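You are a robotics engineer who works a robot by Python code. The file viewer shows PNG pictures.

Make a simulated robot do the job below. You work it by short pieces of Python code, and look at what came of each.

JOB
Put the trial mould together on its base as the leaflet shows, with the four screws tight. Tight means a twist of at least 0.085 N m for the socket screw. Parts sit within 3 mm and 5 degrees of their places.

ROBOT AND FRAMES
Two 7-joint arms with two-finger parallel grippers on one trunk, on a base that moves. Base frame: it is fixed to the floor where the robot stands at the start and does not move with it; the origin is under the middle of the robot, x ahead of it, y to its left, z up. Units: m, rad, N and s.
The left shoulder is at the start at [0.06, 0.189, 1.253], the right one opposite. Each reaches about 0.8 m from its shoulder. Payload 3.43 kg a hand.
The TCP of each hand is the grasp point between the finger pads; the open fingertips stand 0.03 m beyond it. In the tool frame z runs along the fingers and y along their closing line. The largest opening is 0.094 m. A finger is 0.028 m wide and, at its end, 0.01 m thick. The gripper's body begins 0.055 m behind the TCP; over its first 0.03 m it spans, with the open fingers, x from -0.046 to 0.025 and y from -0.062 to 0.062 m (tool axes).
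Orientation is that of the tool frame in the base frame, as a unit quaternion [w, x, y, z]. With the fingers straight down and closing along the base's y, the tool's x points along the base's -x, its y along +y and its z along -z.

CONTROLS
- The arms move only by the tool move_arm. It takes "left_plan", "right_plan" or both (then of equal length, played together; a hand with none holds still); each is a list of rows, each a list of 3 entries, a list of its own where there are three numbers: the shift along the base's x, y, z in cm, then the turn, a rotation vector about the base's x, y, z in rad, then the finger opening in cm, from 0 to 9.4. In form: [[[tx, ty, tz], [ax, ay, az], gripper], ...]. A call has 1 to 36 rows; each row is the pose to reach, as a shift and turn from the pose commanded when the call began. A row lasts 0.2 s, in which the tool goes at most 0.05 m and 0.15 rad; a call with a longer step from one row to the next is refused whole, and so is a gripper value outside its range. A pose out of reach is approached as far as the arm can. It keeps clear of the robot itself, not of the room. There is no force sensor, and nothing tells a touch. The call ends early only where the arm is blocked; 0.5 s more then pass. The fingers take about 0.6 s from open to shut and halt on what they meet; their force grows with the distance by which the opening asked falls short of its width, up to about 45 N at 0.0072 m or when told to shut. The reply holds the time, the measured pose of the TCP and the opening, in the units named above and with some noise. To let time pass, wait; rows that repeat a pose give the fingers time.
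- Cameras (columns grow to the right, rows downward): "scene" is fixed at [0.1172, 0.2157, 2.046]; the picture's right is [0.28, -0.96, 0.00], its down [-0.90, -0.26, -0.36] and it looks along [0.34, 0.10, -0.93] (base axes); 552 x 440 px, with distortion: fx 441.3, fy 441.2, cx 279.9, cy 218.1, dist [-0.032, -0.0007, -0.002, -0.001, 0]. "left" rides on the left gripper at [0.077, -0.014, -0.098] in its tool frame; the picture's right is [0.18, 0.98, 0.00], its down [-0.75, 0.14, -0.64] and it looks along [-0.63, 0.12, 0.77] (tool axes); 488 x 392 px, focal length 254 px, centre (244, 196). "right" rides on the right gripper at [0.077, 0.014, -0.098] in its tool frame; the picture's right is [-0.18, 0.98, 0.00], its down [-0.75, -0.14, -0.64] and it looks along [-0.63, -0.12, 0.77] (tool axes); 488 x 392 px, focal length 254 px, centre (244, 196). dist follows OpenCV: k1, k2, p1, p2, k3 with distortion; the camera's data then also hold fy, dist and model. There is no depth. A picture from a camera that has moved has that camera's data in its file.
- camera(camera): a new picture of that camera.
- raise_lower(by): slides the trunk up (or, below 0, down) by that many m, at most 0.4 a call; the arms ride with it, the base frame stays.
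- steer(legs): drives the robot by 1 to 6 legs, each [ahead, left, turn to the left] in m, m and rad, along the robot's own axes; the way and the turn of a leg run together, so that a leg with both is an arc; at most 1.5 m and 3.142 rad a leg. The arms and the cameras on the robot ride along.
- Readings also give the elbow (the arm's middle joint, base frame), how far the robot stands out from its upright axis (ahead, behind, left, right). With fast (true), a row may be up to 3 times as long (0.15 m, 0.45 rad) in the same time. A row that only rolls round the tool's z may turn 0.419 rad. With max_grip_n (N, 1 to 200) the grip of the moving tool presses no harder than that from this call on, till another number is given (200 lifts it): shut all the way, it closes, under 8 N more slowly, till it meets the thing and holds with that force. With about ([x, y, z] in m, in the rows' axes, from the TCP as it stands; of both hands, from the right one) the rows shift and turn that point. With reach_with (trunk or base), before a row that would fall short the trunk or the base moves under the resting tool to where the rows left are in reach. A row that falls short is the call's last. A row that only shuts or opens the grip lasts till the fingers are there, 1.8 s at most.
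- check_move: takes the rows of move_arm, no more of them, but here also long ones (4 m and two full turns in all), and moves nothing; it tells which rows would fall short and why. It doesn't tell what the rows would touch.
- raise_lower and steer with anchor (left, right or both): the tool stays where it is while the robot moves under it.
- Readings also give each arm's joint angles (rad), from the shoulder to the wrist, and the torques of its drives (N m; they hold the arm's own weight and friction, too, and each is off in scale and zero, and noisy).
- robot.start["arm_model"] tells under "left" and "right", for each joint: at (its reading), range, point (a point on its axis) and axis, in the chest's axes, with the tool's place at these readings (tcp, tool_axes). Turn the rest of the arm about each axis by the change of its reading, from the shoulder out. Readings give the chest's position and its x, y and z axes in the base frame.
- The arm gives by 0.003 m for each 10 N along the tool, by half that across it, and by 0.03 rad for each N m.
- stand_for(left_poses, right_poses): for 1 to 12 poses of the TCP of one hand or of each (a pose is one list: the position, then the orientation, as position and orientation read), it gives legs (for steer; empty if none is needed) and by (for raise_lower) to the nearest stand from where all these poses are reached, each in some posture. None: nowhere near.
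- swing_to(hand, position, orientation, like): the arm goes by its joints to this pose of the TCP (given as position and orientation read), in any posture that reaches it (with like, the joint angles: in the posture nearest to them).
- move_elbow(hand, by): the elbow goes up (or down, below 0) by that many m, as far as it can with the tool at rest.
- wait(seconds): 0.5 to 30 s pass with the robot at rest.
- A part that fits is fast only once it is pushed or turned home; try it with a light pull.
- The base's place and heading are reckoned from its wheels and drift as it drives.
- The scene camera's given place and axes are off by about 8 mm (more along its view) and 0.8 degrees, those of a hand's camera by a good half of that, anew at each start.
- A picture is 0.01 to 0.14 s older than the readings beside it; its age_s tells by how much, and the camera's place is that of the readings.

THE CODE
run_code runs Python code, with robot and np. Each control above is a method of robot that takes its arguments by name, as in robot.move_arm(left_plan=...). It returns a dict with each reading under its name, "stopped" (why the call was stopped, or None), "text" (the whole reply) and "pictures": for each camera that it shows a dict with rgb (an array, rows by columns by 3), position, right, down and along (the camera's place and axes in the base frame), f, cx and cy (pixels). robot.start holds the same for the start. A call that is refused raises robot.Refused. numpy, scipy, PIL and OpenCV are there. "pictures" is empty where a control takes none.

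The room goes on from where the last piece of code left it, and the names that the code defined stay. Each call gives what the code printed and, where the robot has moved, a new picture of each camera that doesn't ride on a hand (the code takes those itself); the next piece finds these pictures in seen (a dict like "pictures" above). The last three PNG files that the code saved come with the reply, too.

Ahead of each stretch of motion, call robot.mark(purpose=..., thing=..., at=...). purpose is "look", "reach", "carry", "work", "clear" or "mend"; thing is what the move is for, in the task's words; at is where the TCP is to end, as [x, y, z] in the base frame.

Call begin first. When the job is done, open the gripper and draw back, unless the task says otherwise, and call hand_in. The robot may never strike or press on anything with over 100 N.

Request:
begin()

```text
The code runs in /workdir/runs/start0.
time_s: 0.0
left_position: [0.4509, 0.2204, 1.0674]
left_orientation: [-0.001, 0.0, 1.0, -0.001]
left_gripper_width: 0.094
left_joint angles: [0.077, 0.468, 0.351, 1.73, 0.0, 0.593, -0.077]
left_joint torques: [0.13, -11.68, -8.42, -3.49, 0.01, 0.09, 0.08]
left_elbow: [0.2694, 0.204, 1.4779]
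right_position: [0.334, -0.1063, 1.0517]
right_orientation: [0.0, 0.0, 1.0, 0.0]
right_gripper_width: 0.0938
right_joint angles: [-0.295, 0.255, 0.45, 2.129, 0.0, 0.307, 0.295]
right_joint torques: [0.37, -8.31, -6.78, -2.95, -0.02, 0.07, 0.06]
right_elbow: [0.2242, -0.1419, 1.5053]
trunk travel left (down, up): [-0.825, 0.165]
robot x, y, heading: [0.0018, -0.0011, -0.001]
stands out: [0.498, 0.23, 0.282, 0.27]
chest position: [0.001, 0.0006, 1.2525]
chest axes: [[1.0, 0.0, -0.0015], [0.0, 1.0, -0.0003], [0.0015, 0.0003, 1.0]]
at 0 s; pictures: scene
```

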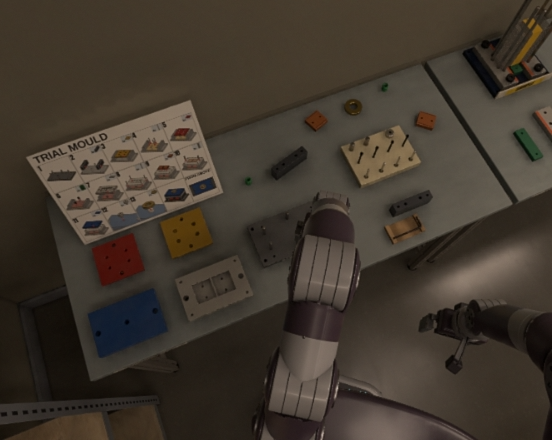

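```python
from PIL import Image
import cv2, json
print(robot.start.keys())
print(json.dumps(robot.start['arm_model'], default=str))
def save(p,name,scale=2):
    im=Image.fromarray(p['rgb']); im=im.resize((im.width*scale,im.height*scale),Image.LANCZOS); im.save(name)
P={}
for c in ['scene','left','right']:
    r=robot.camera(camera=c)
    P[c]=r['pictures'][c]
    print({k:v for k,v in P[c].items() if k!='rgb'})
    save(P[c],c+'.png',3 if c=='scene' else 2)
```

```text
dict_keys(['stopped', 'text', 'time_s', 'left_position', 'left_orientation', 'left_gripper_width', 'left_joint angles', 'left_joint torques', 'left_elbow', 'right_position', 'right_orientation', 'right_gripper_width', 'right_joint angles', 'right_joint torques', 'right_elbow', 'trunk travel left (down, up)', 'robot x, y, heading', 'stands out', 'chest position', 'chest axes', 'pictures', 'arm_model'])
{"left": {"at": [0.07767, 0.46722, 0.35029, 1.73049, 0.0, 0.59306, -0.07767], "range": [[-2.25147, 2.25147], [-0.31416, 2.70526], [-0.45379, 1.65806], [0.03491, 2.56563], [-2.86234, 2.86234], [-2.00713, 0.95993], [-3.00197, 3.00197]], "point": [[0.0582, 0.1884, -0.0994], [0.0581, 0.1884, 0.0006], [0.1291, 0.1939, 0.1424], [0.2681, 0.2047, 0.2259], [0.3451, 0.2107, 0.1737], [0.4479, 0.2187, 0.0214], [0.4481, 0.2187, -0.0486]], "axis": [[-0.0015, -0.0003, 1.0], [-0.0775, 0.997, 0.0002], [-0.0775, 0.997, 0.0002], [-0.0775, 0.997, 0.0002], [-0.5589, -0.0436, 0.8281], [-0.0775, 0.997, 0.0002], [-0.0021, -0.0004, 1.0]], "slides": [false, false, false, false, false, false, false], "tcp": [0.4484, 0.2188, -0.1836], "tool_axes": [[-1.0, 0.0, -0.0021], [0.0, 1.0, 0.0004], [0.0021, 0.0004, -1.0]]}, "right": {"at": [-0.29426, 0.25464, 0.44942, 2.13, -0.00052, 0.307, 0.29461], "range": [[-2.25147, 2.25147], [-0.31416, 2.70526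], [-0.45379, 1.65806], [0.03491, 2.56563], [-2.86234, 2.86234], [-2.00713, 0.95993], [-3.00197, 3.00197]], "point": [[0.0582, -0.1892, -0.0996], [0.0581, -0.1893, 0.0004], [0.0961, -0.1777, 0.1541], [0.2196, -0.1403, 0.2529], [0.2764, -0.1231, 0.181], [0.33, -0.1069, 0.0058], [0.3301, -0.1069, -0.0642]], "axis": [[0.0015, 0.0003, -1.0], [-0.29, 0.957, -0.0001], [-0.29, 0.957, -0.0001], [-0.29, 0.957, -0.0001], [0.2912, 0.0881, -0.9526], [-0.2905, 0.9569, -0.0003], [0.0021, 0.0003, -1.0]], "slides": [false, false, false, false, false, false, false], "tcp": [0.3304, -0.1068, -0.1992], "tool_axes": [[-1.0, -0.0001, -0.0021], [-0.0001, 1.0, 0.0003], [0.0021, 0.0003, -1.0]]}}
{'position': array([0.1172, 0.2157, 2.046 ]), 'right': array([ 0.2823, -0.9593,  0.    ]), 'down': array([-0.8964, -0.2637, -0.3564]), 'along': array([ 0.3419,  0.1006, -0.9343]), 'f': 441.3, 'cx': 279.9, 'cy': 218.1, 'fy': 441.2, 'dist': array([-0.032 , -0.0007, -0.002 , -0.001 ,  0.    ]), 'model': 'radial', 'age_s': 0.083}
{'position': array([0.374 , 0.2045, 1.1646]), 'right': array([-1.843e-01,  9.829e-01, -4.000e-04]), 'down': array([0.7543, 0.1417, 0.6411]), 'along': array([ 0.6301,  0.1179, -0.7675]), 'f': 253.7, 'cx': 244.0, 'cy': 196.0, 'age_s': 0.04}
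{'position': array([ 0.2566, -0.0917,  1.1491]), 'right': array([1.829e-01, 9.831e-01, 9.000e-04]), 'down': array([ 0.7538, -0.1408,  0.6418]), 'along': array([ 0.6311, -0.1167, -0.7669]), 'f': 253.7, 'cx': 244.0, 'cy': 196.0, 'age_s': 0.02}
at 0 s; pictures: scene.png, left.png, right.png
```

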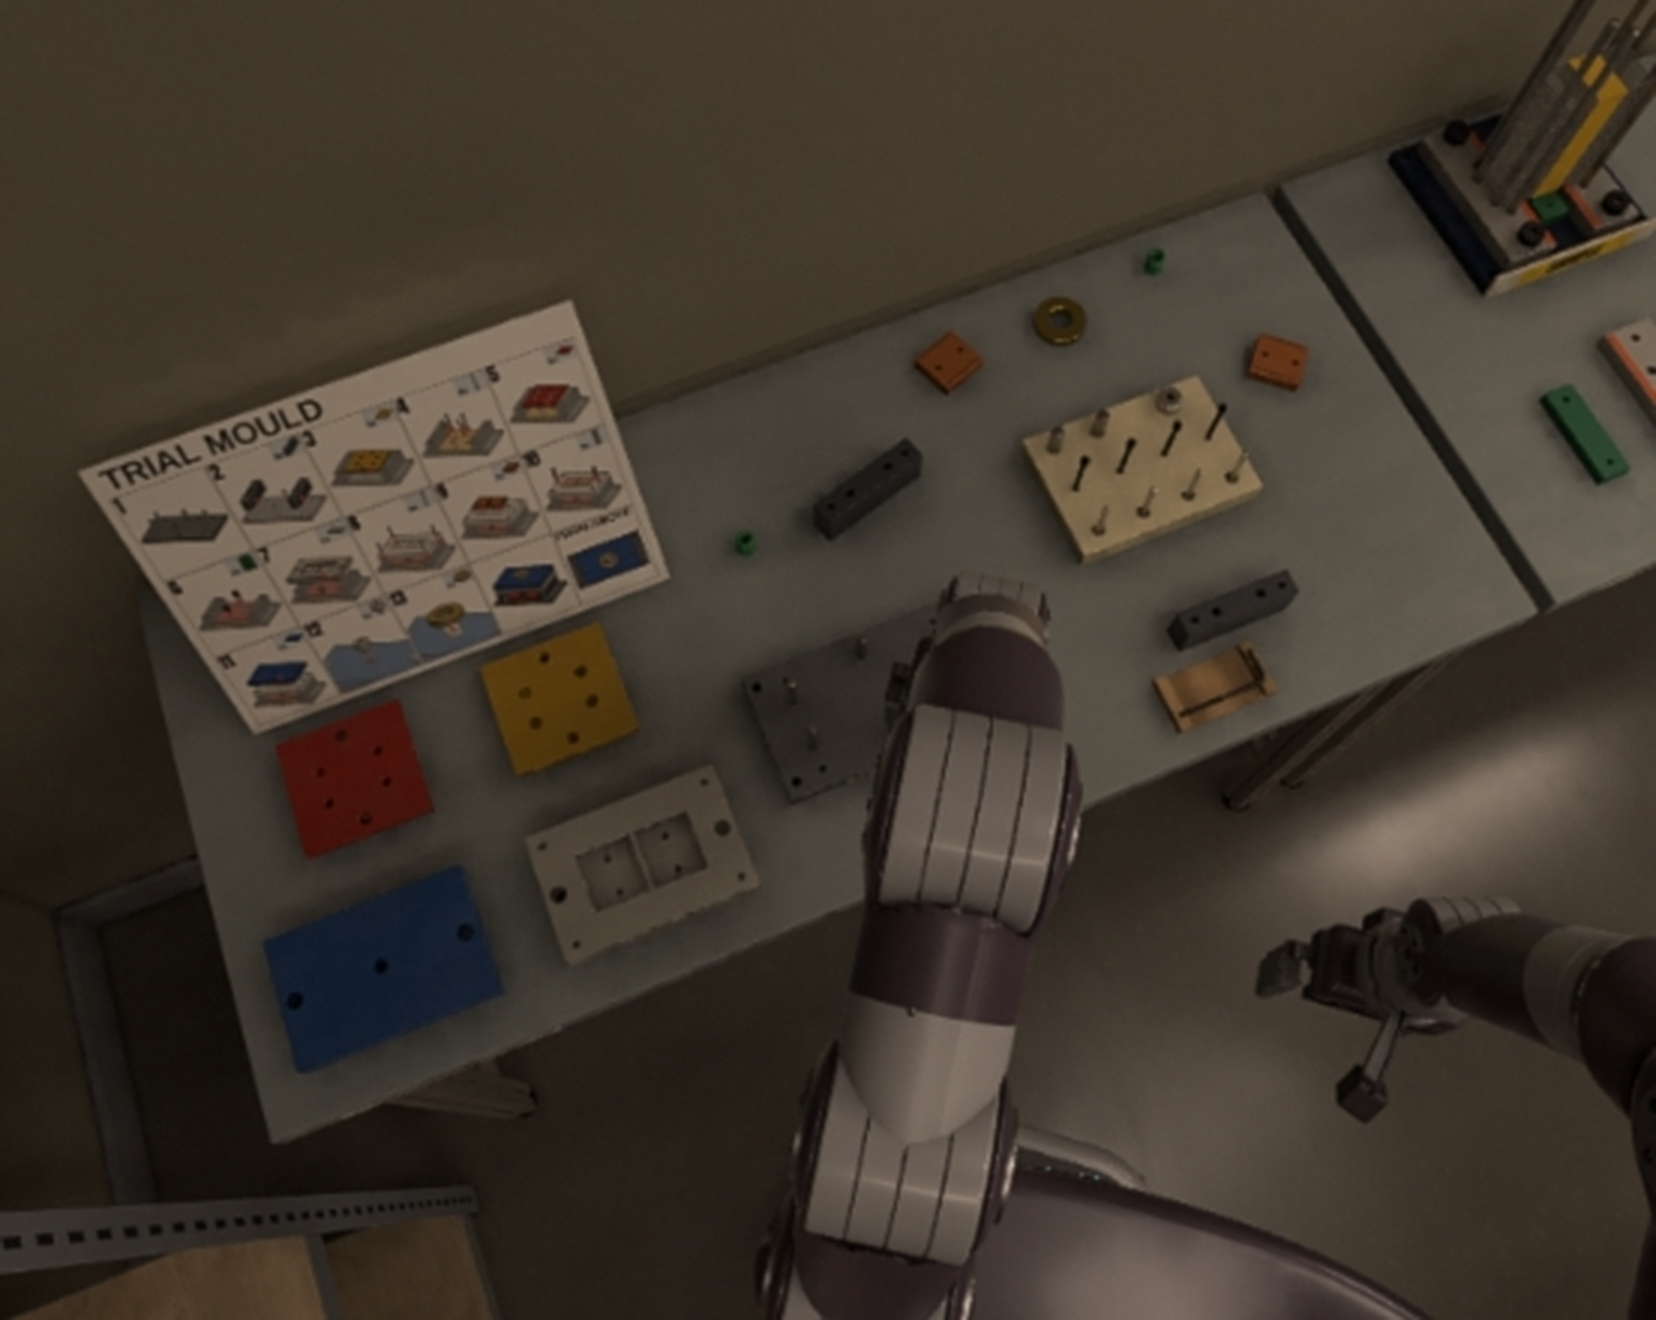

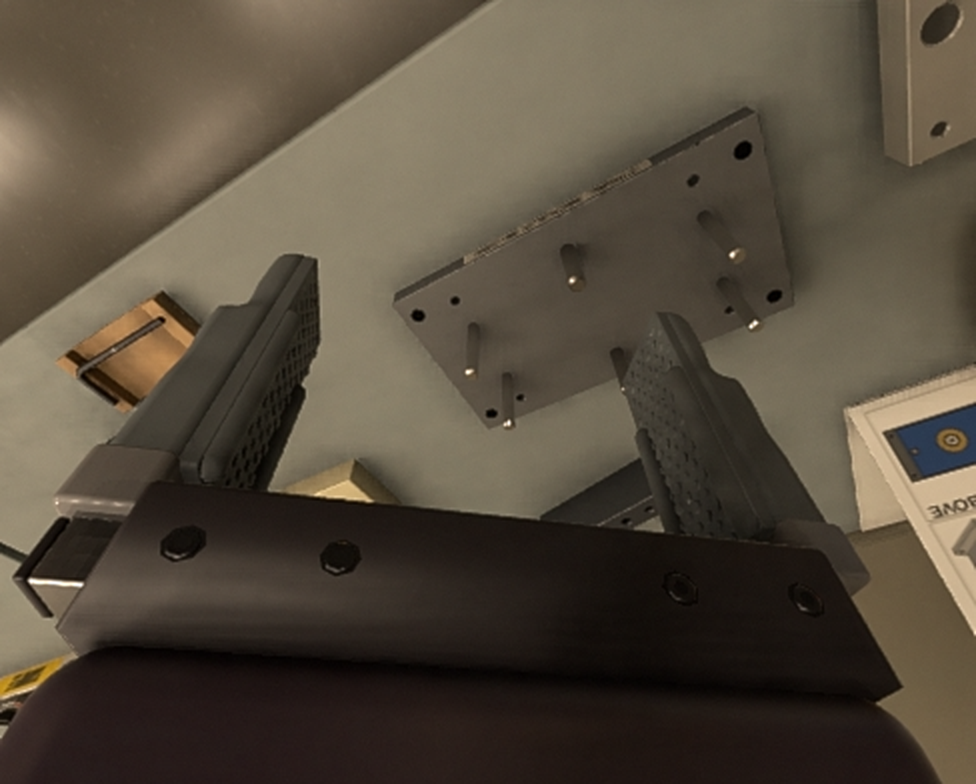

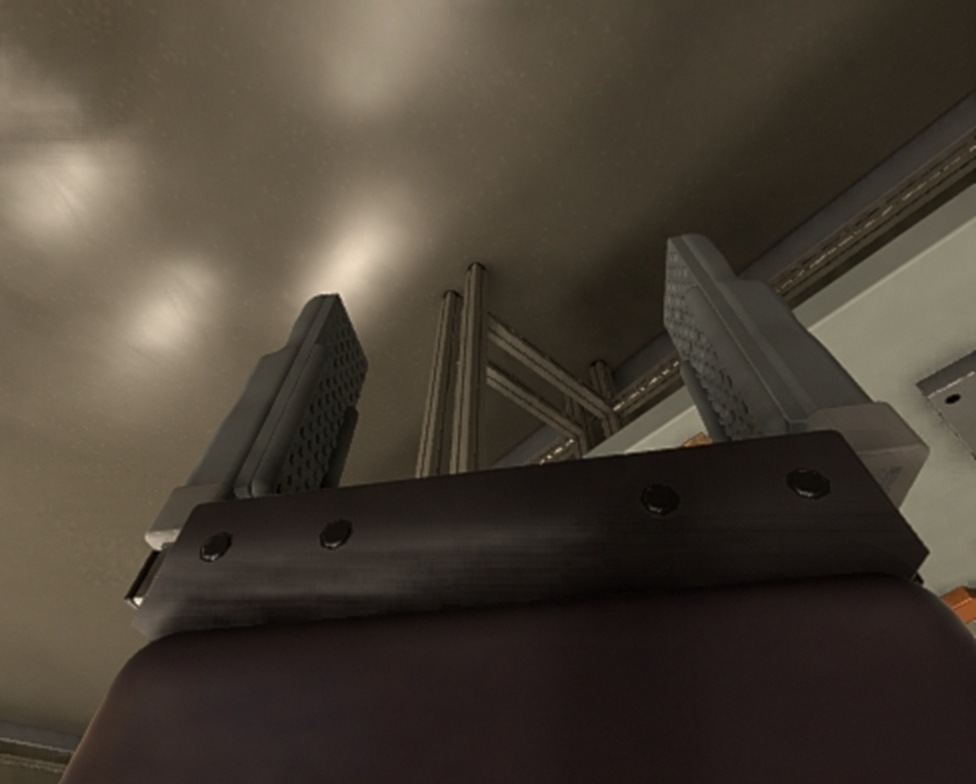

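```python
def avg(cam,n=8):
    ps=[robot.camera(camera=cam)['pictures'][cam] for i in range(n)]
    p=dict(ps[-1]); p['rgb']=np.mean([q['rgb'].astype(float) for q in ps],0)
    for k in ['position','right','down','along']:
        p[k]=np.mean([q[k] for q in ps],0)
    return p
def crop(p,box,name,scale=6,gain=1.0,gamma=1.0):
    a=np.clip(p['rgb'].astype(float)*gain,0,255); a=255*(a/255)**gamma
    im=Image.fromarray(a.astype(np.uint8)).crop(box); im=im.resize((int(im.width*scale),int(im.height*scale)),Image.BICUBIC); im.save(name)
S0=avg('scene',12)
crop(S0,(20,90,230,250),'a.png',7,1.7)
crop(S0,(290,70,450,260),'b.png',7,1.7)
crop(S0,(80,140,330,370),'c.png',6,1.7)
```

```text
at 0 s; pictures: a.png, b.png, c.png
```

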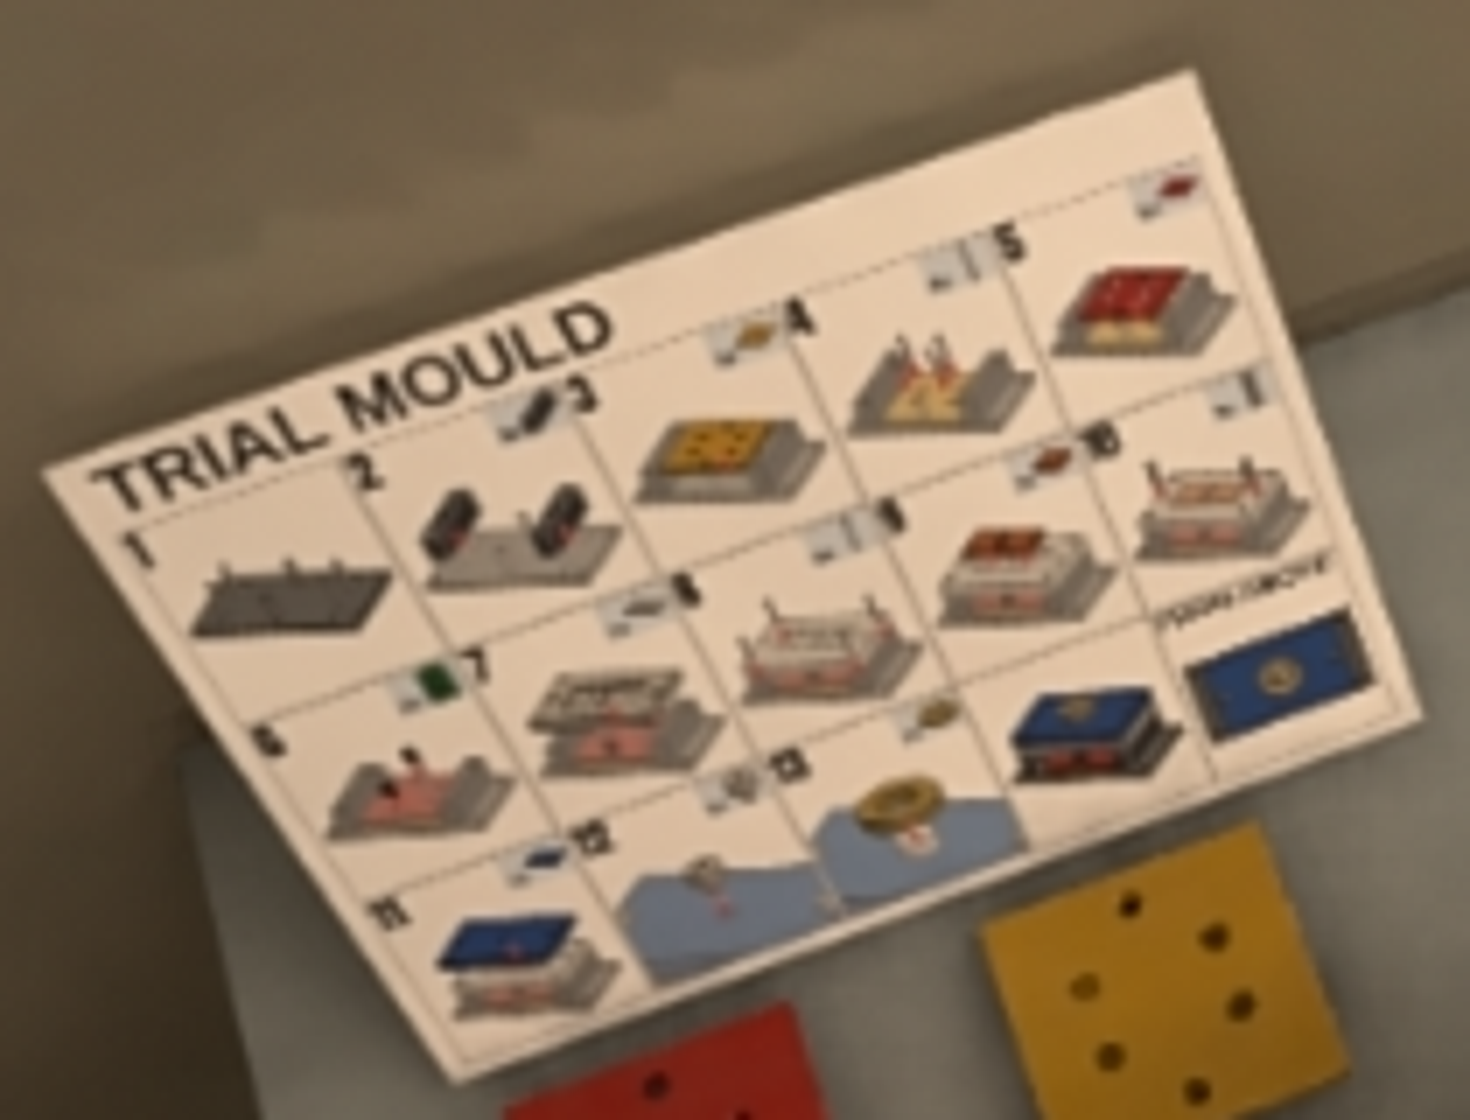

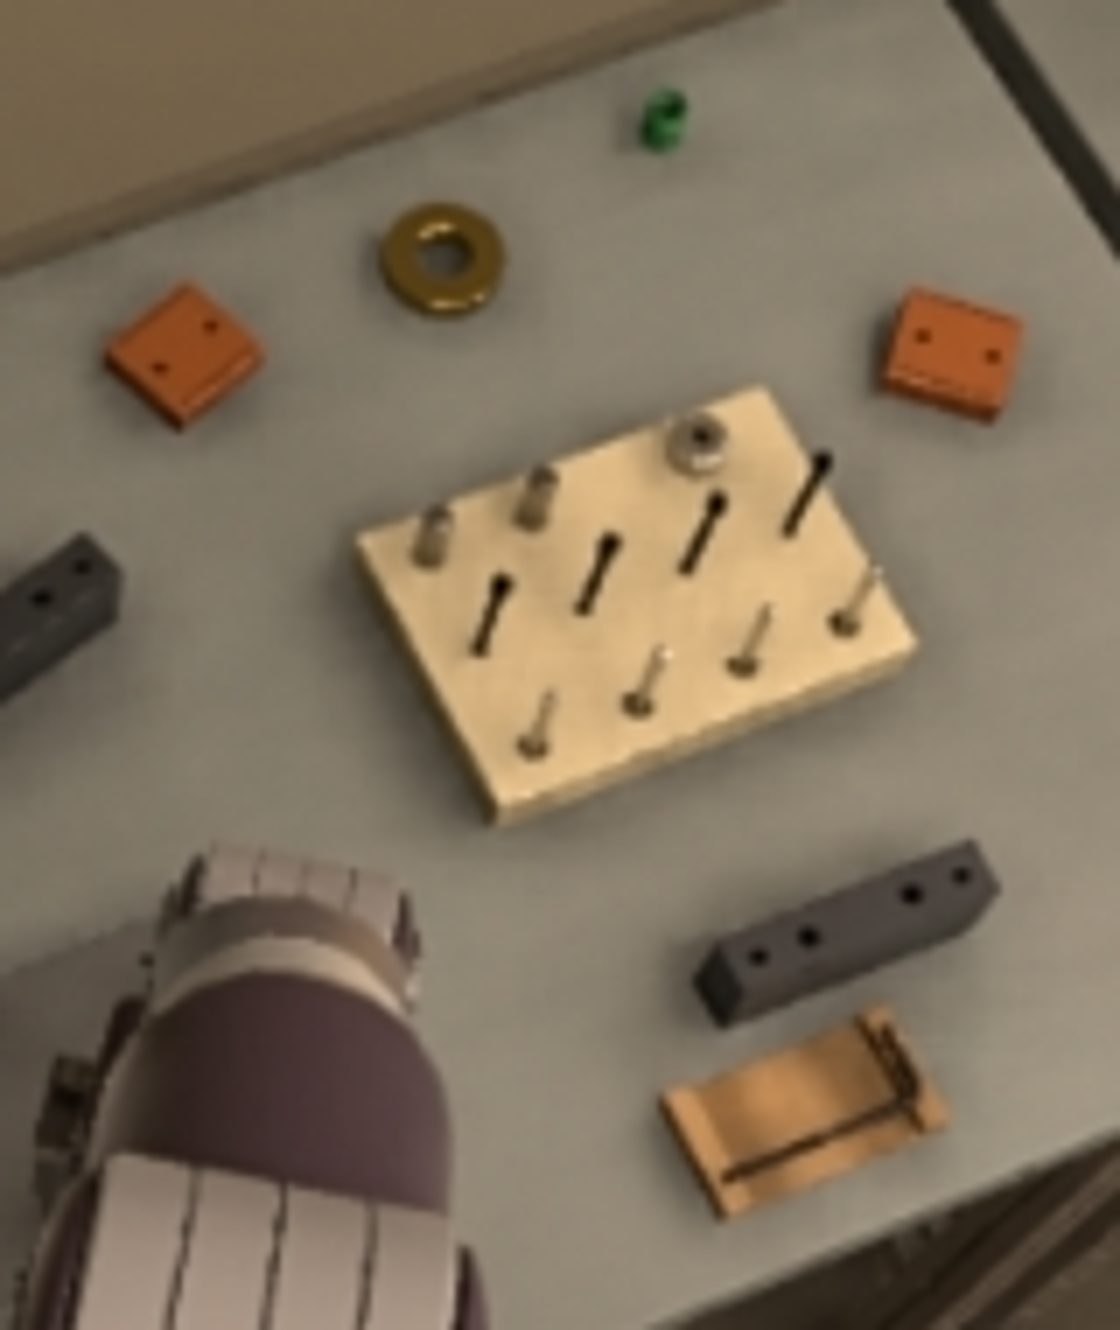

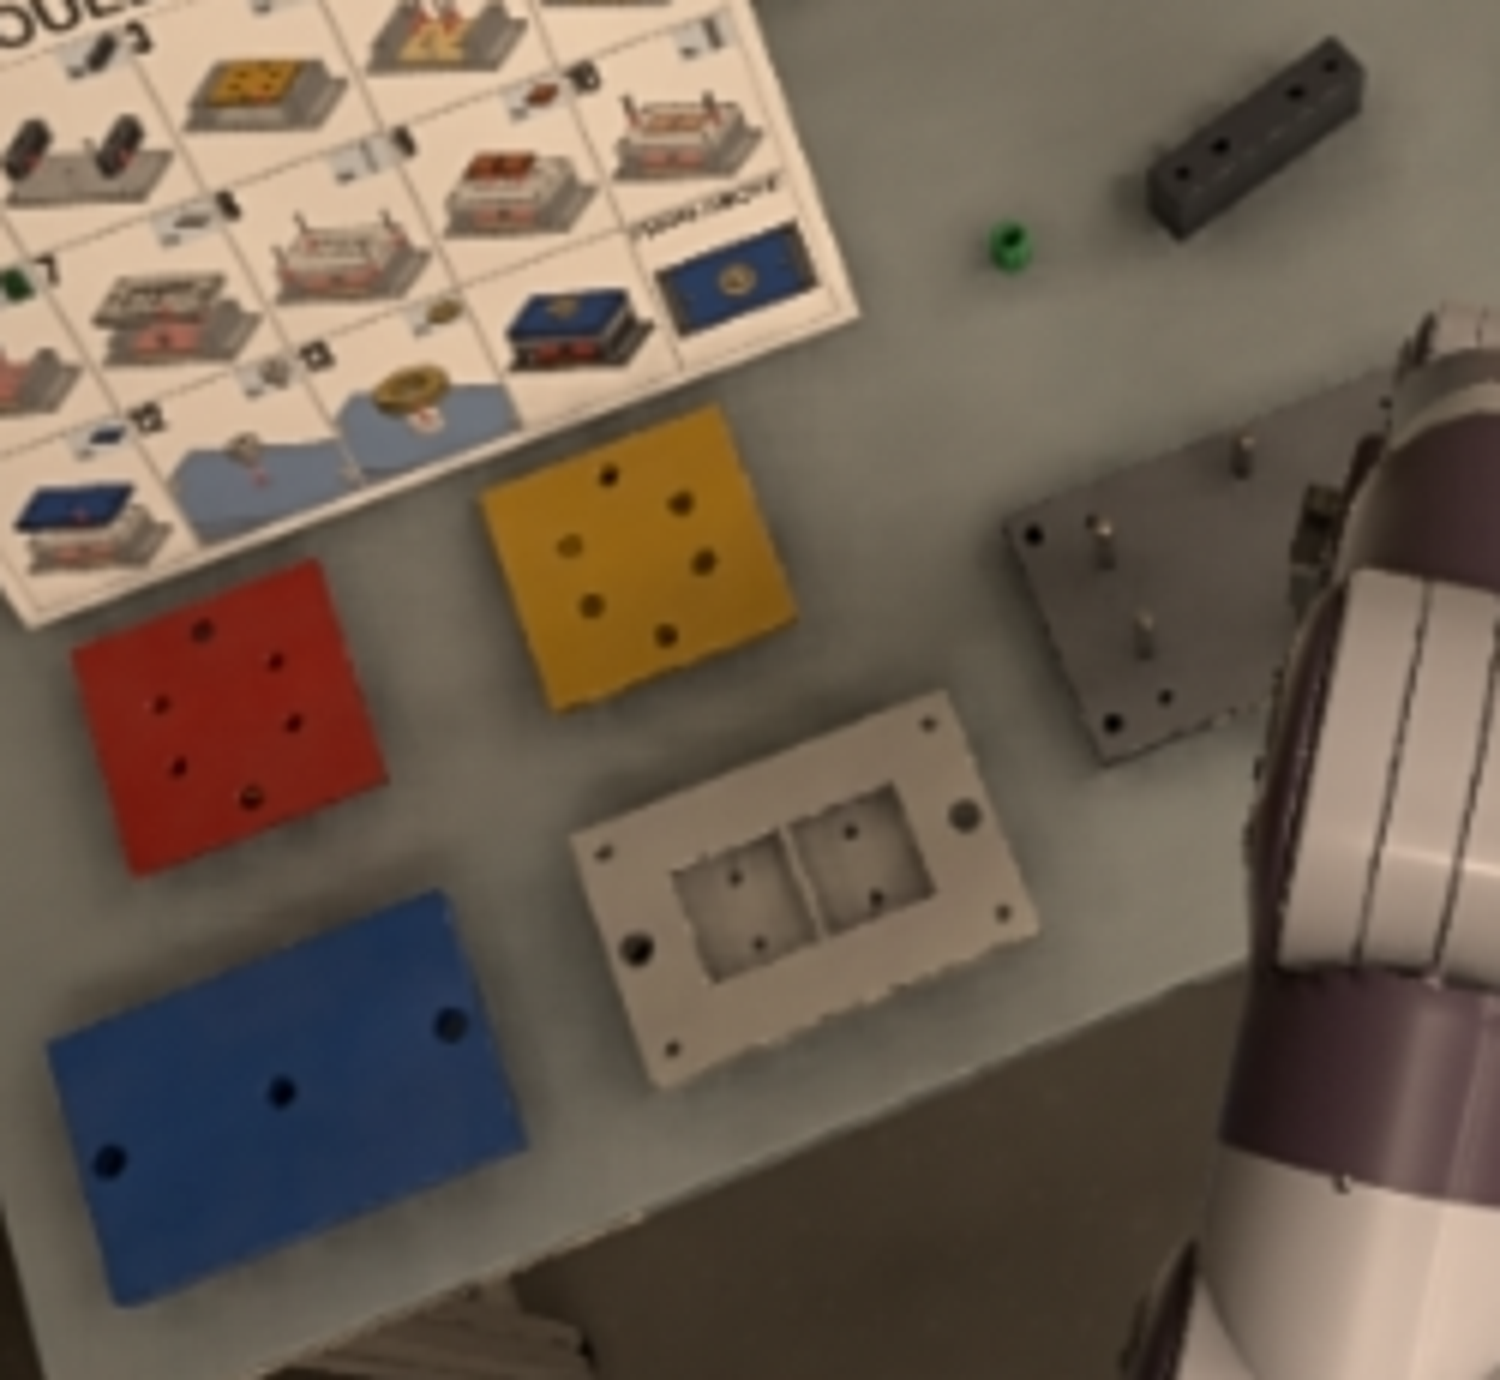

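```python
from scipy.spatial.transform import Rotation as Rot
from scipy.optimize import least_squares
np.set_printoptions(precision=4,suppress=True,linewidth=160)
def camR(p):
    R=np.array([p['right'],p['down'],p['along']]).T
    U,_,Vt=np.linalg.svd(R); return U@Vt
def Kd(p):
    return np.array([[p['f'],0,p['cx']],[0,p.get('fy',p['f']),p['cy']],[0,0,1.]]), np.array(p.get('dist',np.zeros(5)),float)
def ray(p,u,v):
    K,d=Kd(p); n=cv2.undistortPoints(np.array([[[u,v]]],float),K,d)[0,0]
    r=camR(p)@np.array([n[0],n[1],1]); return np.array(p['position']),r/np.linalg.norm(r)
def proj(p,X):
    X=np.atleast_2d(np.array(X,float)); K,d=Kd(p)
    Xc=(X-p['position'])@camR(p)
    return cv2.projectPoints(Xc,np.zeros(3),np.zeros(3),K,d)[0][:,0]
def onz(p,u,v,z):
    o,r=ray(p,u,v); return o+r*(z-o[2])/r[2]
def tri(obs):
    A=np.zeros((3,3));b=np.zeros(3);rs=[]
    for p,u,v in obs:
        o,r=ray(p,u,v);M=np.eye(3)-np.outer(r,r);A+=M;b+=M@o;rs.append((o,M))
    X=np.linalg.solve(A,b); return X,[np.linalg.norm(M@(X-o)) for o,M in rs]
L0=avg('left',6);R0=avg('right',6)
print(tri([(L0,742/2,150/2),(S0,80+1113/6,140+722/6)]))
print(tri([(L0,773/2,297/2),(S0,80+1033/6,140+535/6)]))
print(tri([(L0,693/2,180/2),(S0,80+1165/6,140+697/6)]))
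print(tri([(L0,940/2,22/2),(S0,80+963/6,140+816/6)]))
print(tri([(L0,418/2,316/2),(R0,952/2,398/2)]))
print(tri([(L0,162/2,320/2),(S0,290+724/7,70+1178/7)]))
print(robot.start['text'])
```

```text
(array([0.4168, 0.3444, 0.8851]), [np.float64(0.003677937318426004), np.float64(0.0036779373184259697)])
(array([0.4905, 0.4045, 0.8886]), [np.float64(0.003098011270491076), np.float64(0.003098011270491248)])
(array([0.4337, 0.3244, 0.8903]), [np.float64(0.003980334063874558), np.float64(0.003980334063874417)])
(array([0.353 , 0.3947, 0.8979]), [np.float64(0.003335199802645911), np.float64(0.0033351998026458747)])
(array([0.5536, 0.1924, 0.8737]), [np.float64(0.002873846496300447), np.float64(0.002873846496300502)])
(array([0.5809, 0.0242, 0.8797]), [np.float64(0.006525513132693179), np.float64(0.00652551313269328)])
time_s: 0.0
left_position: [0.4509, 0.2204, 1.0674]
left_orientation: [-0.001, 0.0, 1.0, -0.001]
left_gripper_width: 0.094
left_joint angles: [0.077, 0.468, 0.351, 1.73, 0.0, 0.593, -0.077]
left_joint torques: [0.13, -11.68, -8.42, -3.49, 0.01, 0.09, 0.08]
left_elbow: [0.2694, 0.204, 1.4779]
right_position: [0.334, -0.1063, 1.0517]
right_orientation: [0.0, 0.0, 1.0, 0.0]
right_gripper_width: 0.0938
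right_joint angles: [-0.295, 0.255, 0.45, 2.129, 0.0, 0.307, 0.295]
right_joint torques: [0.37, -8.31, -6.78, -2.95, -0.02, 0.07, 0.06]
right_elbow: [0.2242, -0.1419, 1.5053]
trunk travel left (down, up): [-0.825, 0.165]
robot x, y, heading: [0.0018, -0.0011, -0.001]
stands out: [0.498, 0.23, 0.282, 0.27]
chest position: [0.001, 0.0006, 1.2525]
chest axes: [[1.0, 0.0, -0.0015], [0.0, 1.0, -0.0003], [0.0015, 0.0003, 1.0]]
at 0 s; pictures: none, as the robot has not moved
```

```python
pts={'tbl_nl':(272,1143,.87),'tbl_nr':(1541,612,.87),'tbl_fr':(1266,190,.87),'tbl_fl':(138,598,.87),
'blue':(380,965,.89),'core':(643,865,.89),'red':(355,778,.88),'yellow':(560,698,.88),'spacer1':(866,480,.9),'spacer2':(1235,600,.9),
'green1':(745,543,.88),'green2':(1154,262,.88),'ins1':(949,361,.88),'ins2':(1277,360,.88),'ring':(1059,320,.88),'rack':(1142,465,.89),'key':(1215,688,.88),
'leaf_bl':(256,733,.87),'leaf_br':(668,577,.87),'shelf':(470,1190,1.0),'leg1':(1235,803,0),'leg2':(525,1105,0)}
for k,(u,v,z) in pts.items(): print(k,onz(S0,u/3,v/3,z))
a=onz(S0,272/3,1143/3,.87);b=onz(S0,1541/3,612/3,.87)
d=(b-a)/np.linalg.norm(b-a);print(d,np.degrees(np.arctan2(d[1],d[0])))
n=np.array([-d[1],d[0],0]);print('dist',a@n)
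for k,(u,v,z) in pts.items():
    X=onz(S0,u/3,v/3,z);print(k,round(X@n,3),round(-X@d,3))
for (u,v) in [(742,150),(418,316),(773,297),(490,413)]:
    X=onz(L0,u/2,v/2,.884);print(X,X@n,-X@d)
```

```text
tbl_nl [-0.0102  0.6758  0.87  ]
tbl_nr [ 0.7816 -0.3     0.87  ]
tbl_fr [1.2073 0.0447 0.87  ]
tbl_fl [0.4103 1.0141 0.87  ]
blue [0.1528 0.6392 0.89  ]
core [0.3001 0.4504 0.89  ]
red [0.3024 0.7318 0.88  ]
yellow [0.4284 0.5789 0.88  ]
spacer1 [0.7184 0.3658 0.9   ]
spacer2 [ 0.6944 -0.0037  0.9   ]
green1 [0.6291 0.4624 0.88  ]
green2 [1.0682 0.1456 0.88  ]
ins1 [0.886  0.3244 0.88  ]
ins2 [ 0.9842 -0.0014  0.88  ]
ring [0.9674 0.2267 0.88  ]
rack [0.8172 0.1094 0.89  ]
key [ 0.6105 -0.0056  0.88  ]
leaf_bl [0.3175 0.8432 0.87  ]
leaf_br [0.5776 0.5252 0.87  ]
shelf [0.0164 0.4703 1.    ]
leg1 [ 0.8    -0.2398  0.    ]
leg2 [0.0531 0.6794 0.    ]
[ 0.6301 -0.7765  0.    ] -50.93945690489419
dist 0.4178652677279243
tbl_nl 0.418 0.531
tbl_nr 0.418 -0.725
tbl_fr 0.966 -0.726
tbl_fl 0.958 0.529
blue 0.521 0.4
core 0.517 0.161
red 0.696 0.378
yellow 0.697 0.18
spacer1 0.788 -0.169
spacer2 0.537 -0.44
green1 0.78 -0.037
green2 0.921 -0.56
ins1 0.892 -0.306
ins2 0.763 -0.621
ring 0.894 -0.434
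rack 0.703 -0.43
key 0.47 -0.389
leaf_bl 0.778 0.455
leaf_br 0.779 0.044
shelf 0.309 0.355
leg1 0.47 -0.69
leg2 0.469 0.494
[0.4206 0.3463 0.884 ] 0.5447499071263996 0.003854289784266805
[0.5503 0.1918 0.884 ] 0.5482039452164241 -0.19781813291431485
[0.4958 0.4079 0.884 ] 0.642007439134185 0.004273442311673658
[0.6242 0.2528 0.884 ] 0.6439777047826514 -0.19700475061779077
at 0 s; pictures: none, as the robot has not moved
```

```python
crop(L0,(370,0,488,130),'a.png',8,1.5)
crop(L0,(180,40,410,230),'b.png',6,1.5)
crop(S0,(240,330,552,440),'c.png',4,2.5)
for nm,cs,z in [('yellow',[(482,493),(719,404),(798,617),(555,713)],.885),('red',[(72,653),(316,560),(388,778),(137,879)],.885),('core',[(569,837),(944,689),(1041,930),(660,1091)],.898),('blue',[(47,1045),(440,888),(527,1143),(120,1306)],.898)]:
    X=np.array([onz(S0,80+u/6,140+v/6,z) for u,v in cs]);print(nm,[round(float(np.linalg.norm(X[i]-X[(i+1)%4])),4) for i in range(4)])
```

```text
yellow [0.1174, 0.1143, 0.1174, 0.1151]
red [0.1168, 0.113, 0.1172, 0.1141]
core [0.1771, 0.1184, 0.1757, 0.1205]
blue [0.1778, 0.1196, 0.1783, 0.1177]
at 0 s; pictures: a.png, b.png, c.png
```

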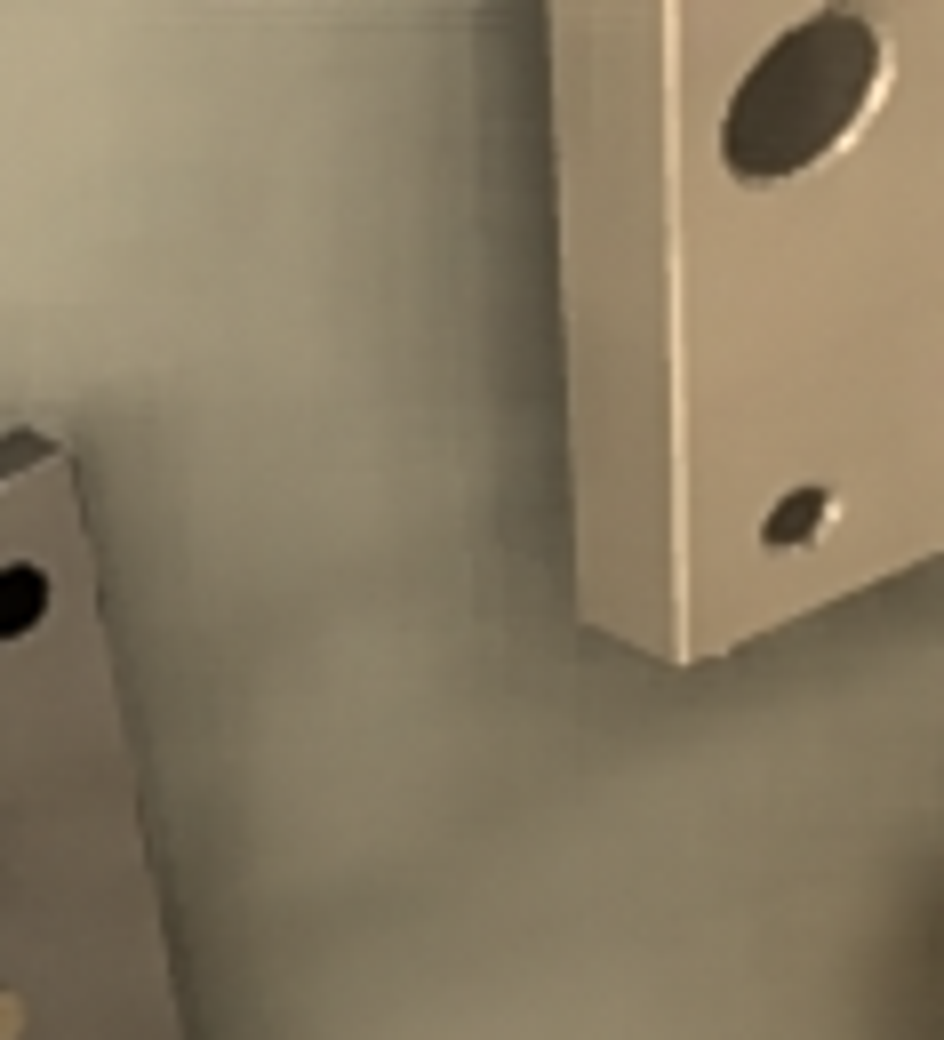

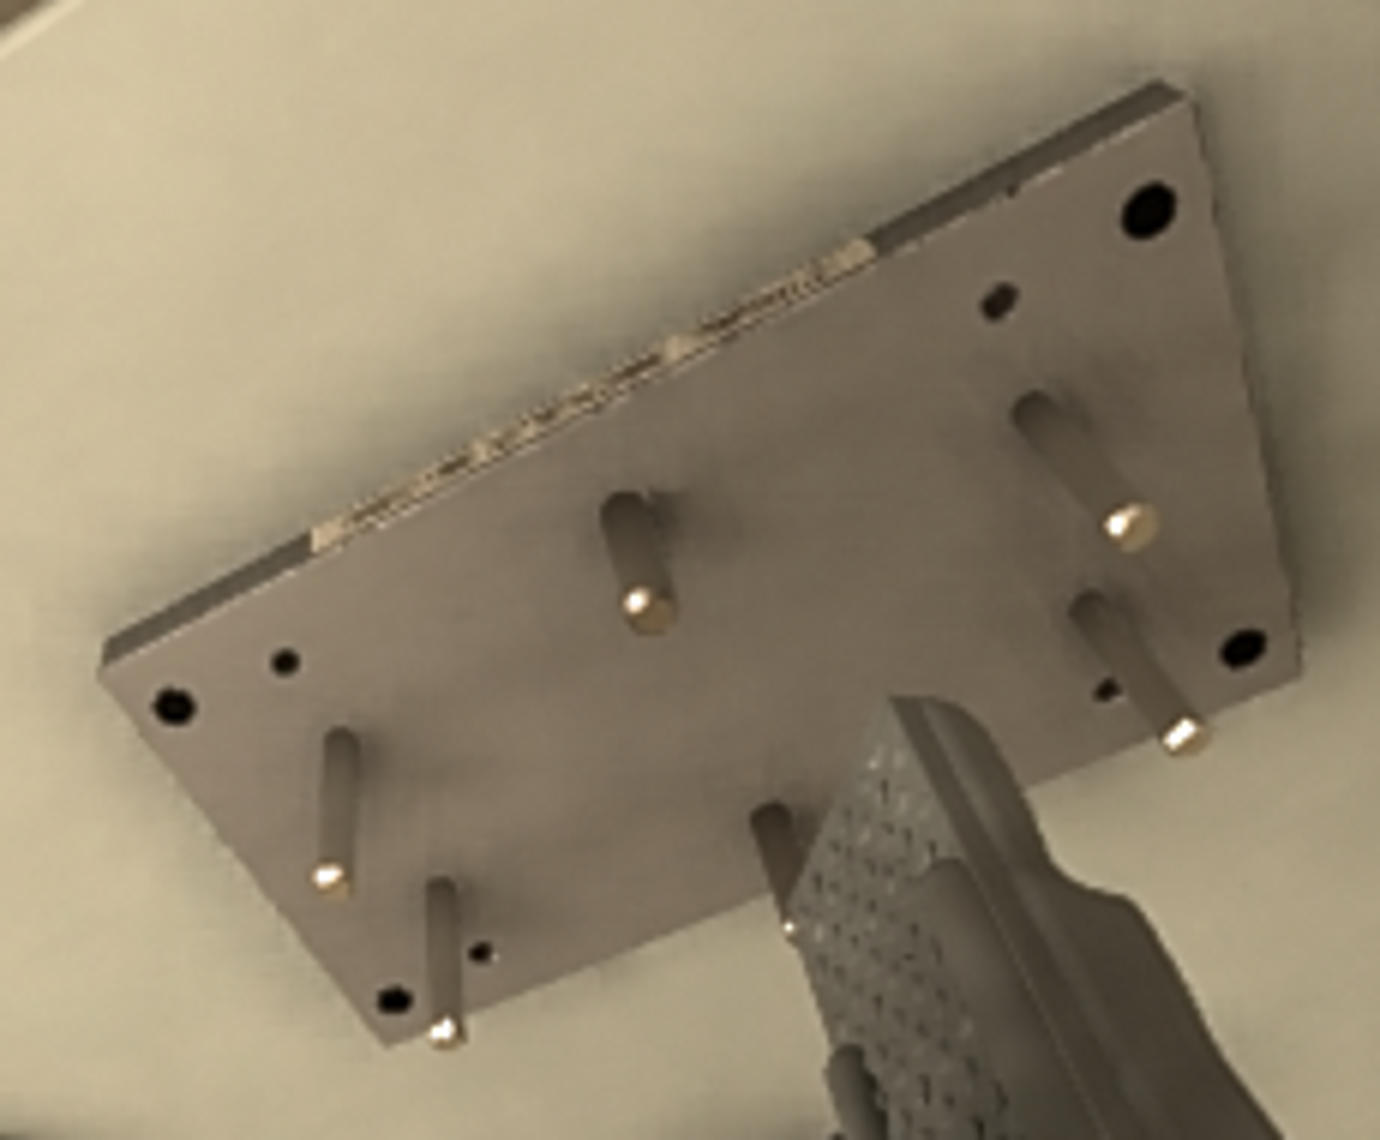

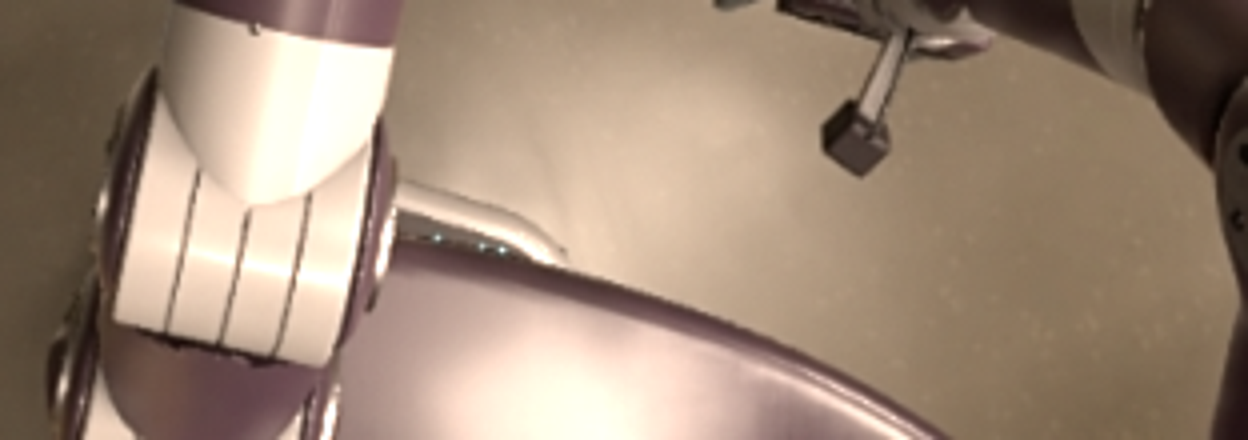

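```python
def zdrop(p,top,bot,ztop):
    T=onz(p,*top,ztop); o,r=ray(p,*bot); t=np.linalg.norm((T-o)[:2])/np.linalg.norm(r[:2]); return T,o+r*t
print(zdrop(L0,(370+683/8,663/8),(370+578/8,621/8),0.898))
print(zdrop(L0,(180+1193/6,40+99/6),(180+1160/6,40+79/6),0.885))
print(zdrop(L0,(180+99/6,40+674/6),(180+106/6,40+638/6),0.885))
for b,t in [((1035,415),(1130,525)),((1090,610),(1185,735)),((342,743),(331,878)),((442,890),(445,1030)),((627,515),(650,608))]:
    print(zdrop(L0,(180+b[0]/6,40+b[1]/6),(180+t[0]/6,40+t[1]/6),0.885))
print(tri([(L0,370+683/8,663/8),(S0,80+944/6,140+689/6)]))
print(tri([(L0,370+797/8,517/8),(S0,80+929/6,140+723/6)]))
print(tri([(L0,845/2,408/2),(S0,20+1426/7,90+718/7)]))
```

```text
(array([0.4095, 0.4255, 0.898 ]), array([0.4102, 0.4254, 0.8771]))
(array([0.4033, 0.3449, 0.885 ]), array([0.403 , 0.3449, 0.8707]))
(array([0.5444, 0.1757, 0.885 ]), array([0.5442, 0.175 , 0.8701]))
(array([0.457 , 0.3432, 0.885 ]), array([0.4571, 0.3432, 0.9321]))
(array([0.4924, 0.3724, 0.885 ]), array([0.4922, 0.3725, 0.9323]))
(array([0.5517, 0.2285, 0.885 ]), array([0.5519, 0.2274, 0.9328]))
(array([0.5873, 0.2582, 0.885 ]), array([0.5875, 0.2575, 0.9324]))
(array([0.49  , 0.2742, 0.885 ]), array([0.4903, 0.2737, 0.9226]))
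(array([0.4052, 0.4193, 0.9038]), [np.float64(0.0036053122235776306), np.float64(0.0036053122235776298)])
(array([0.3885, 0.4212, 0.9032]), [np.float64(0.0036791746445023533), np.float64(0.0036791746445021794)])
(array([0.5768, 0.5207, 0.8742]), [np.float64(0.0007624507846979748), np.float64(0.0007624507846979465)])
at 0 s; pictures: none, as the robot has not moved
```

```python
TH=np.radians(38.9)
def Rz(a): return Rot.from_rotvec([0,0,a]).as_matrix()
def Rx(a): return Rot.from_rotvec([a,0,0]).as_matrix()
def Ry(a): return Rot.from_rotvec([0,a,0]).as_matrix()
RT=Rz(TH)
def B(X): return np.array(X,float)@RT.T   # table -> base
def T(X): return np.array(X,float)@RT     # base -> table
def leg_to(Xp,Yp,head):
    r=robot.camera(camera='scene'); x,y,h=r['robot x, y, heading'] if 'robot x, y, heading' in r else robot.start['robot x, y, heading']
    d=Rz(-h)@(B([Xp,Yp,0])-np.array([x,y,0])); th=head-h
    d=Rz(-th/2)@d/np.sinc(th/2/np.pi)
    return [float(d[0]),float(d[1]),float(th)]
r=robot.camera(camera='scene');print(r['text'],r.keys())
lg=leg_to(0.17,-0.05,TH);print(lg)
robot.mark(purpose='reach',thing='trial mould base',at=[float(v) for v in B([0.62,0.17,1.067])])
r=robot.steer(legs=[lg]);print(r['text'])
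L1=avg('left',6);R1=avg('right',6)
crop(L1,(0,0,488,392),'a.png',2.5,1.2);crop(R1,(0,0,488,392),'b.png',2.5,1.2)
```

```text
taken dict_keys(['stopped', 'text', 'taken', 'pictures'])
[0.17904010494856817, 0.011403481097359657, 0.6799330790257941]
time_s: 2.7
left_position: [0.3797, 0.5223, 1.0673]
left_orientation: [-0.001, -0.326, 0.945, -0.001]
left_gripper_width: 0.094
left_joint angles: [0.079, 0.469, 0.349, 1.728, 0.0, 0.595, -0.079]
left_joint torques: [0.31, -12.15, -8.41, -3.29, 0.04, 0.06, 0.04]
left_elbow: [0.2471, 0.3989, 1.4804]
right_position: [0.4887, 0.1931, 1.0529]
right_orientation: [-0.002, -0.327, 0.945, 0.0]
right_gripper_width: 0.0938
right_joint angles: [-0.293, 0.255, 0.449, 2.129, 0.0, 0.311, 0.295]
right_joint torques: [-0.02, -8.77, -6.58, -2.74, -0.07, -0.01, 0.11]
right_elbow: [0.4213, 0.096, 1.5078]
trunk travel left (down, up): [-0.825, 0.165]
robot x, y, heading: [0.1605, 0.0701, 0.663]
stands out: [0.499, 0.246, 0.282, 0.27]
chest position: [0.163, 0.0733, 1.2526]
chest axes: [[0.7864, 0.6178, -0.0022], [-0.6178, 0.7864, -0.0005], [0.0014, 0.0017, 1.0]]
at 3 s; pictures: scene, a.png, b.png
```

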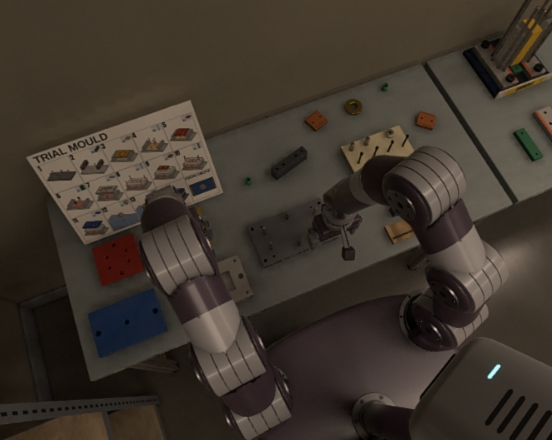

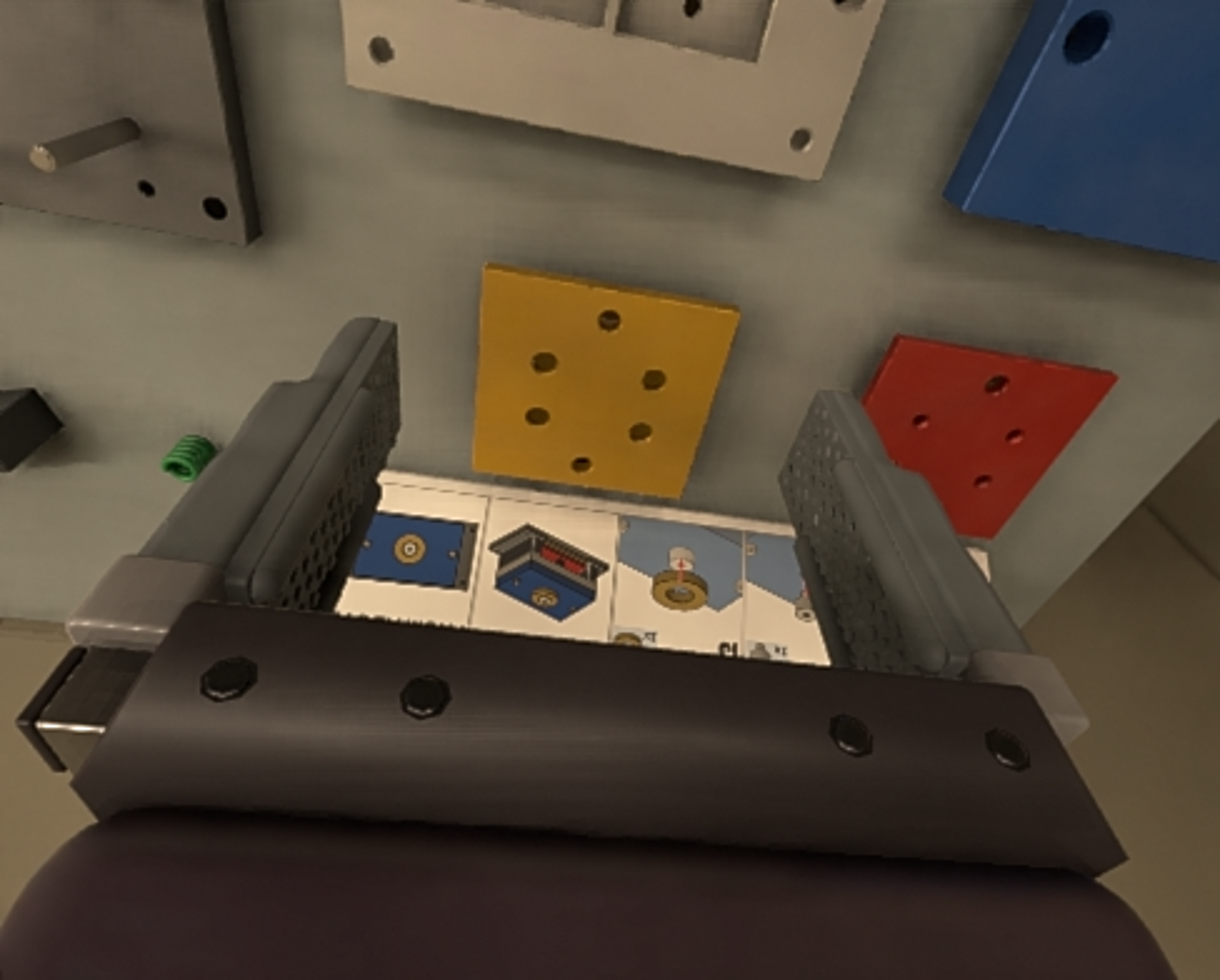

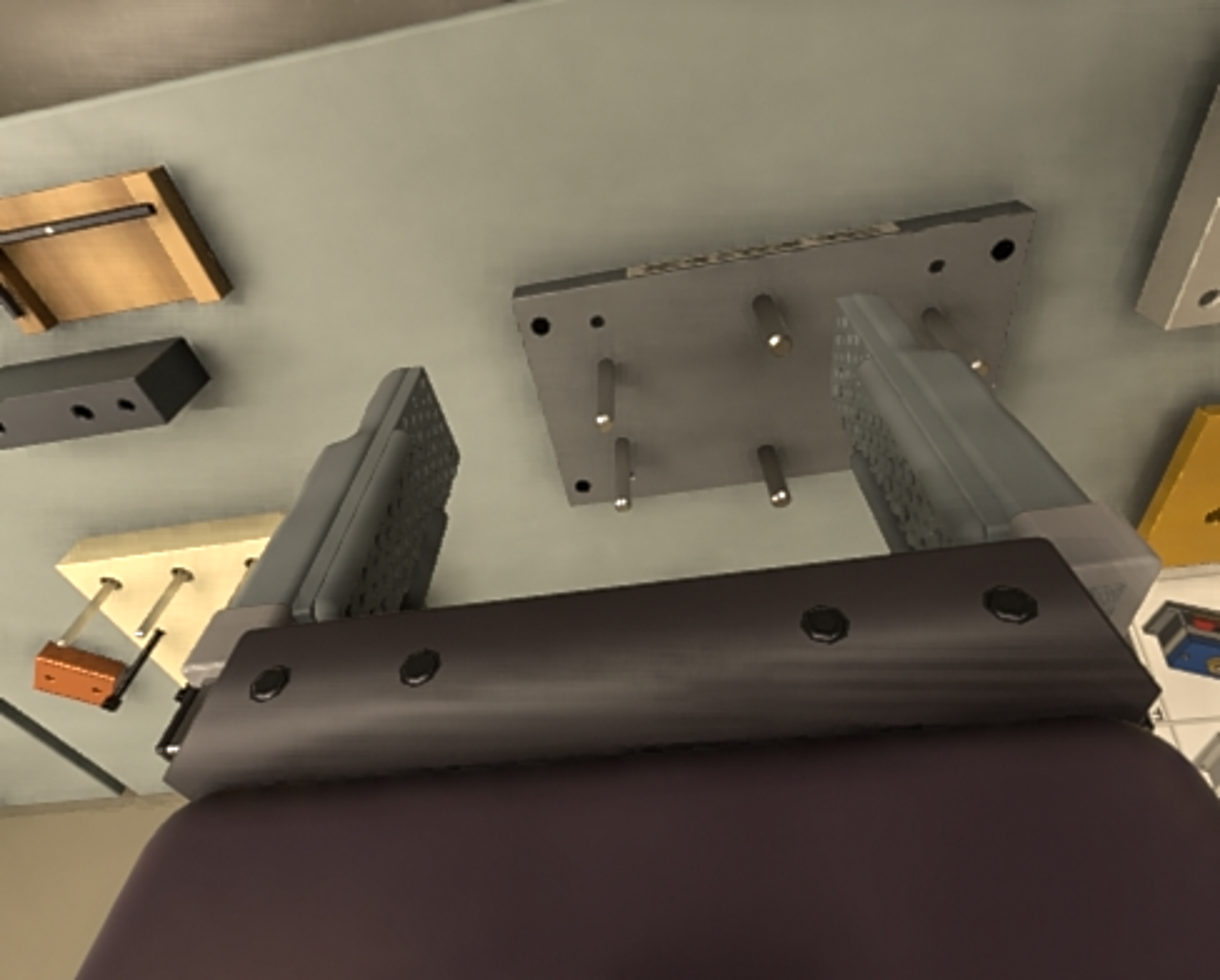

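```python
def q2R(q): return Rot.from_quat([q[1],q[2],q[3],q[0]]).as_matrix()
def R2q(R): 
    q=Rot.from_matrix(R).as_quat(); return [float(q[3]),float(q[0]),float(q[1]),float(q[2])]
last=r
def TP(p):  # picture with its camera in the table frame
    q=dict(p)
    for k in ['position','right','down','along']: q[k]=T(p[k])
    return q
S0t=TP(S0)
for (u,v),Y in [((20+40/7,90+468/7),0.455),((20+1193/7,90+66/7),0.044)]:
    o,d=ray(S0t,u,v);print(o+d*(Y-o[1])/d[1])
for (u,v) in [(20+455/7,90+1087/7),(20+1426/7,90+718/7)]: print(onz(S0t,u,v,0.873))
for h,p in [('left',L1),('right',R1)]:
    R=q2R(r[h+'_orientation']);print(R.T@(p['position']-np.array(r[h+'_position'])),'\n',R.T@camR(p))
print([robot.camera(camera='left')['pictures']['left']['position'] for i in range(5)])
print([robot.camera(camera='left')['pictures']['left']['along'] for i in range(5)])
print(T(r['left_position']),T(r['right_position']),T(r['chest position']))
```

```text
[0.9179 0.455  1.1363]
[0.9392 0.044  1.1119]
[0.7728 0.4574 0.873 ]
[0.776  0.0436 0.873 ]
[ 0.0767 -0.0149 -0.0975] 
 [[ 0.1859 -0.7533 -0.6309]
 [ 0.9826  0.142   0.12  ]
 [-0.0008 -0.6422  0.7666]]
[ 0.0769  0.0145 -0.0971] 
 [[-0.1857 -0.7526 -0.6317]
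 [ 0.9826 -0.1411 -0.1207]
 [ 0.0017 -0.6431  0.7658]]
[array([0.3286, 0.4635, 1.165 ]), array([0.3286, 0.4635, 1.165 ]), array([0.3286, 0.4635, 1.165 ]), array([0.3286, 0.4635, 1.165 ]), array([0.3286, 0.4635, 1.165 ])]
[array([ 0.4217,  0.4815, -0.7683]), array([ 0.4217,  0.4815, -0.7683]), array([ 0.4217,  0.4815, -0.7683]), array([ 0.4217,  0.4815, -0.7683]), array([ 0.4217,  0.4815, -0.7683])]
[0.6235 0.168  1.0673] [ 0.5016 -0.1566  1.0529] [ 0.1729 -0.0453  1.2526]
at 3 s; pictures: none, as the robot has not moved
```

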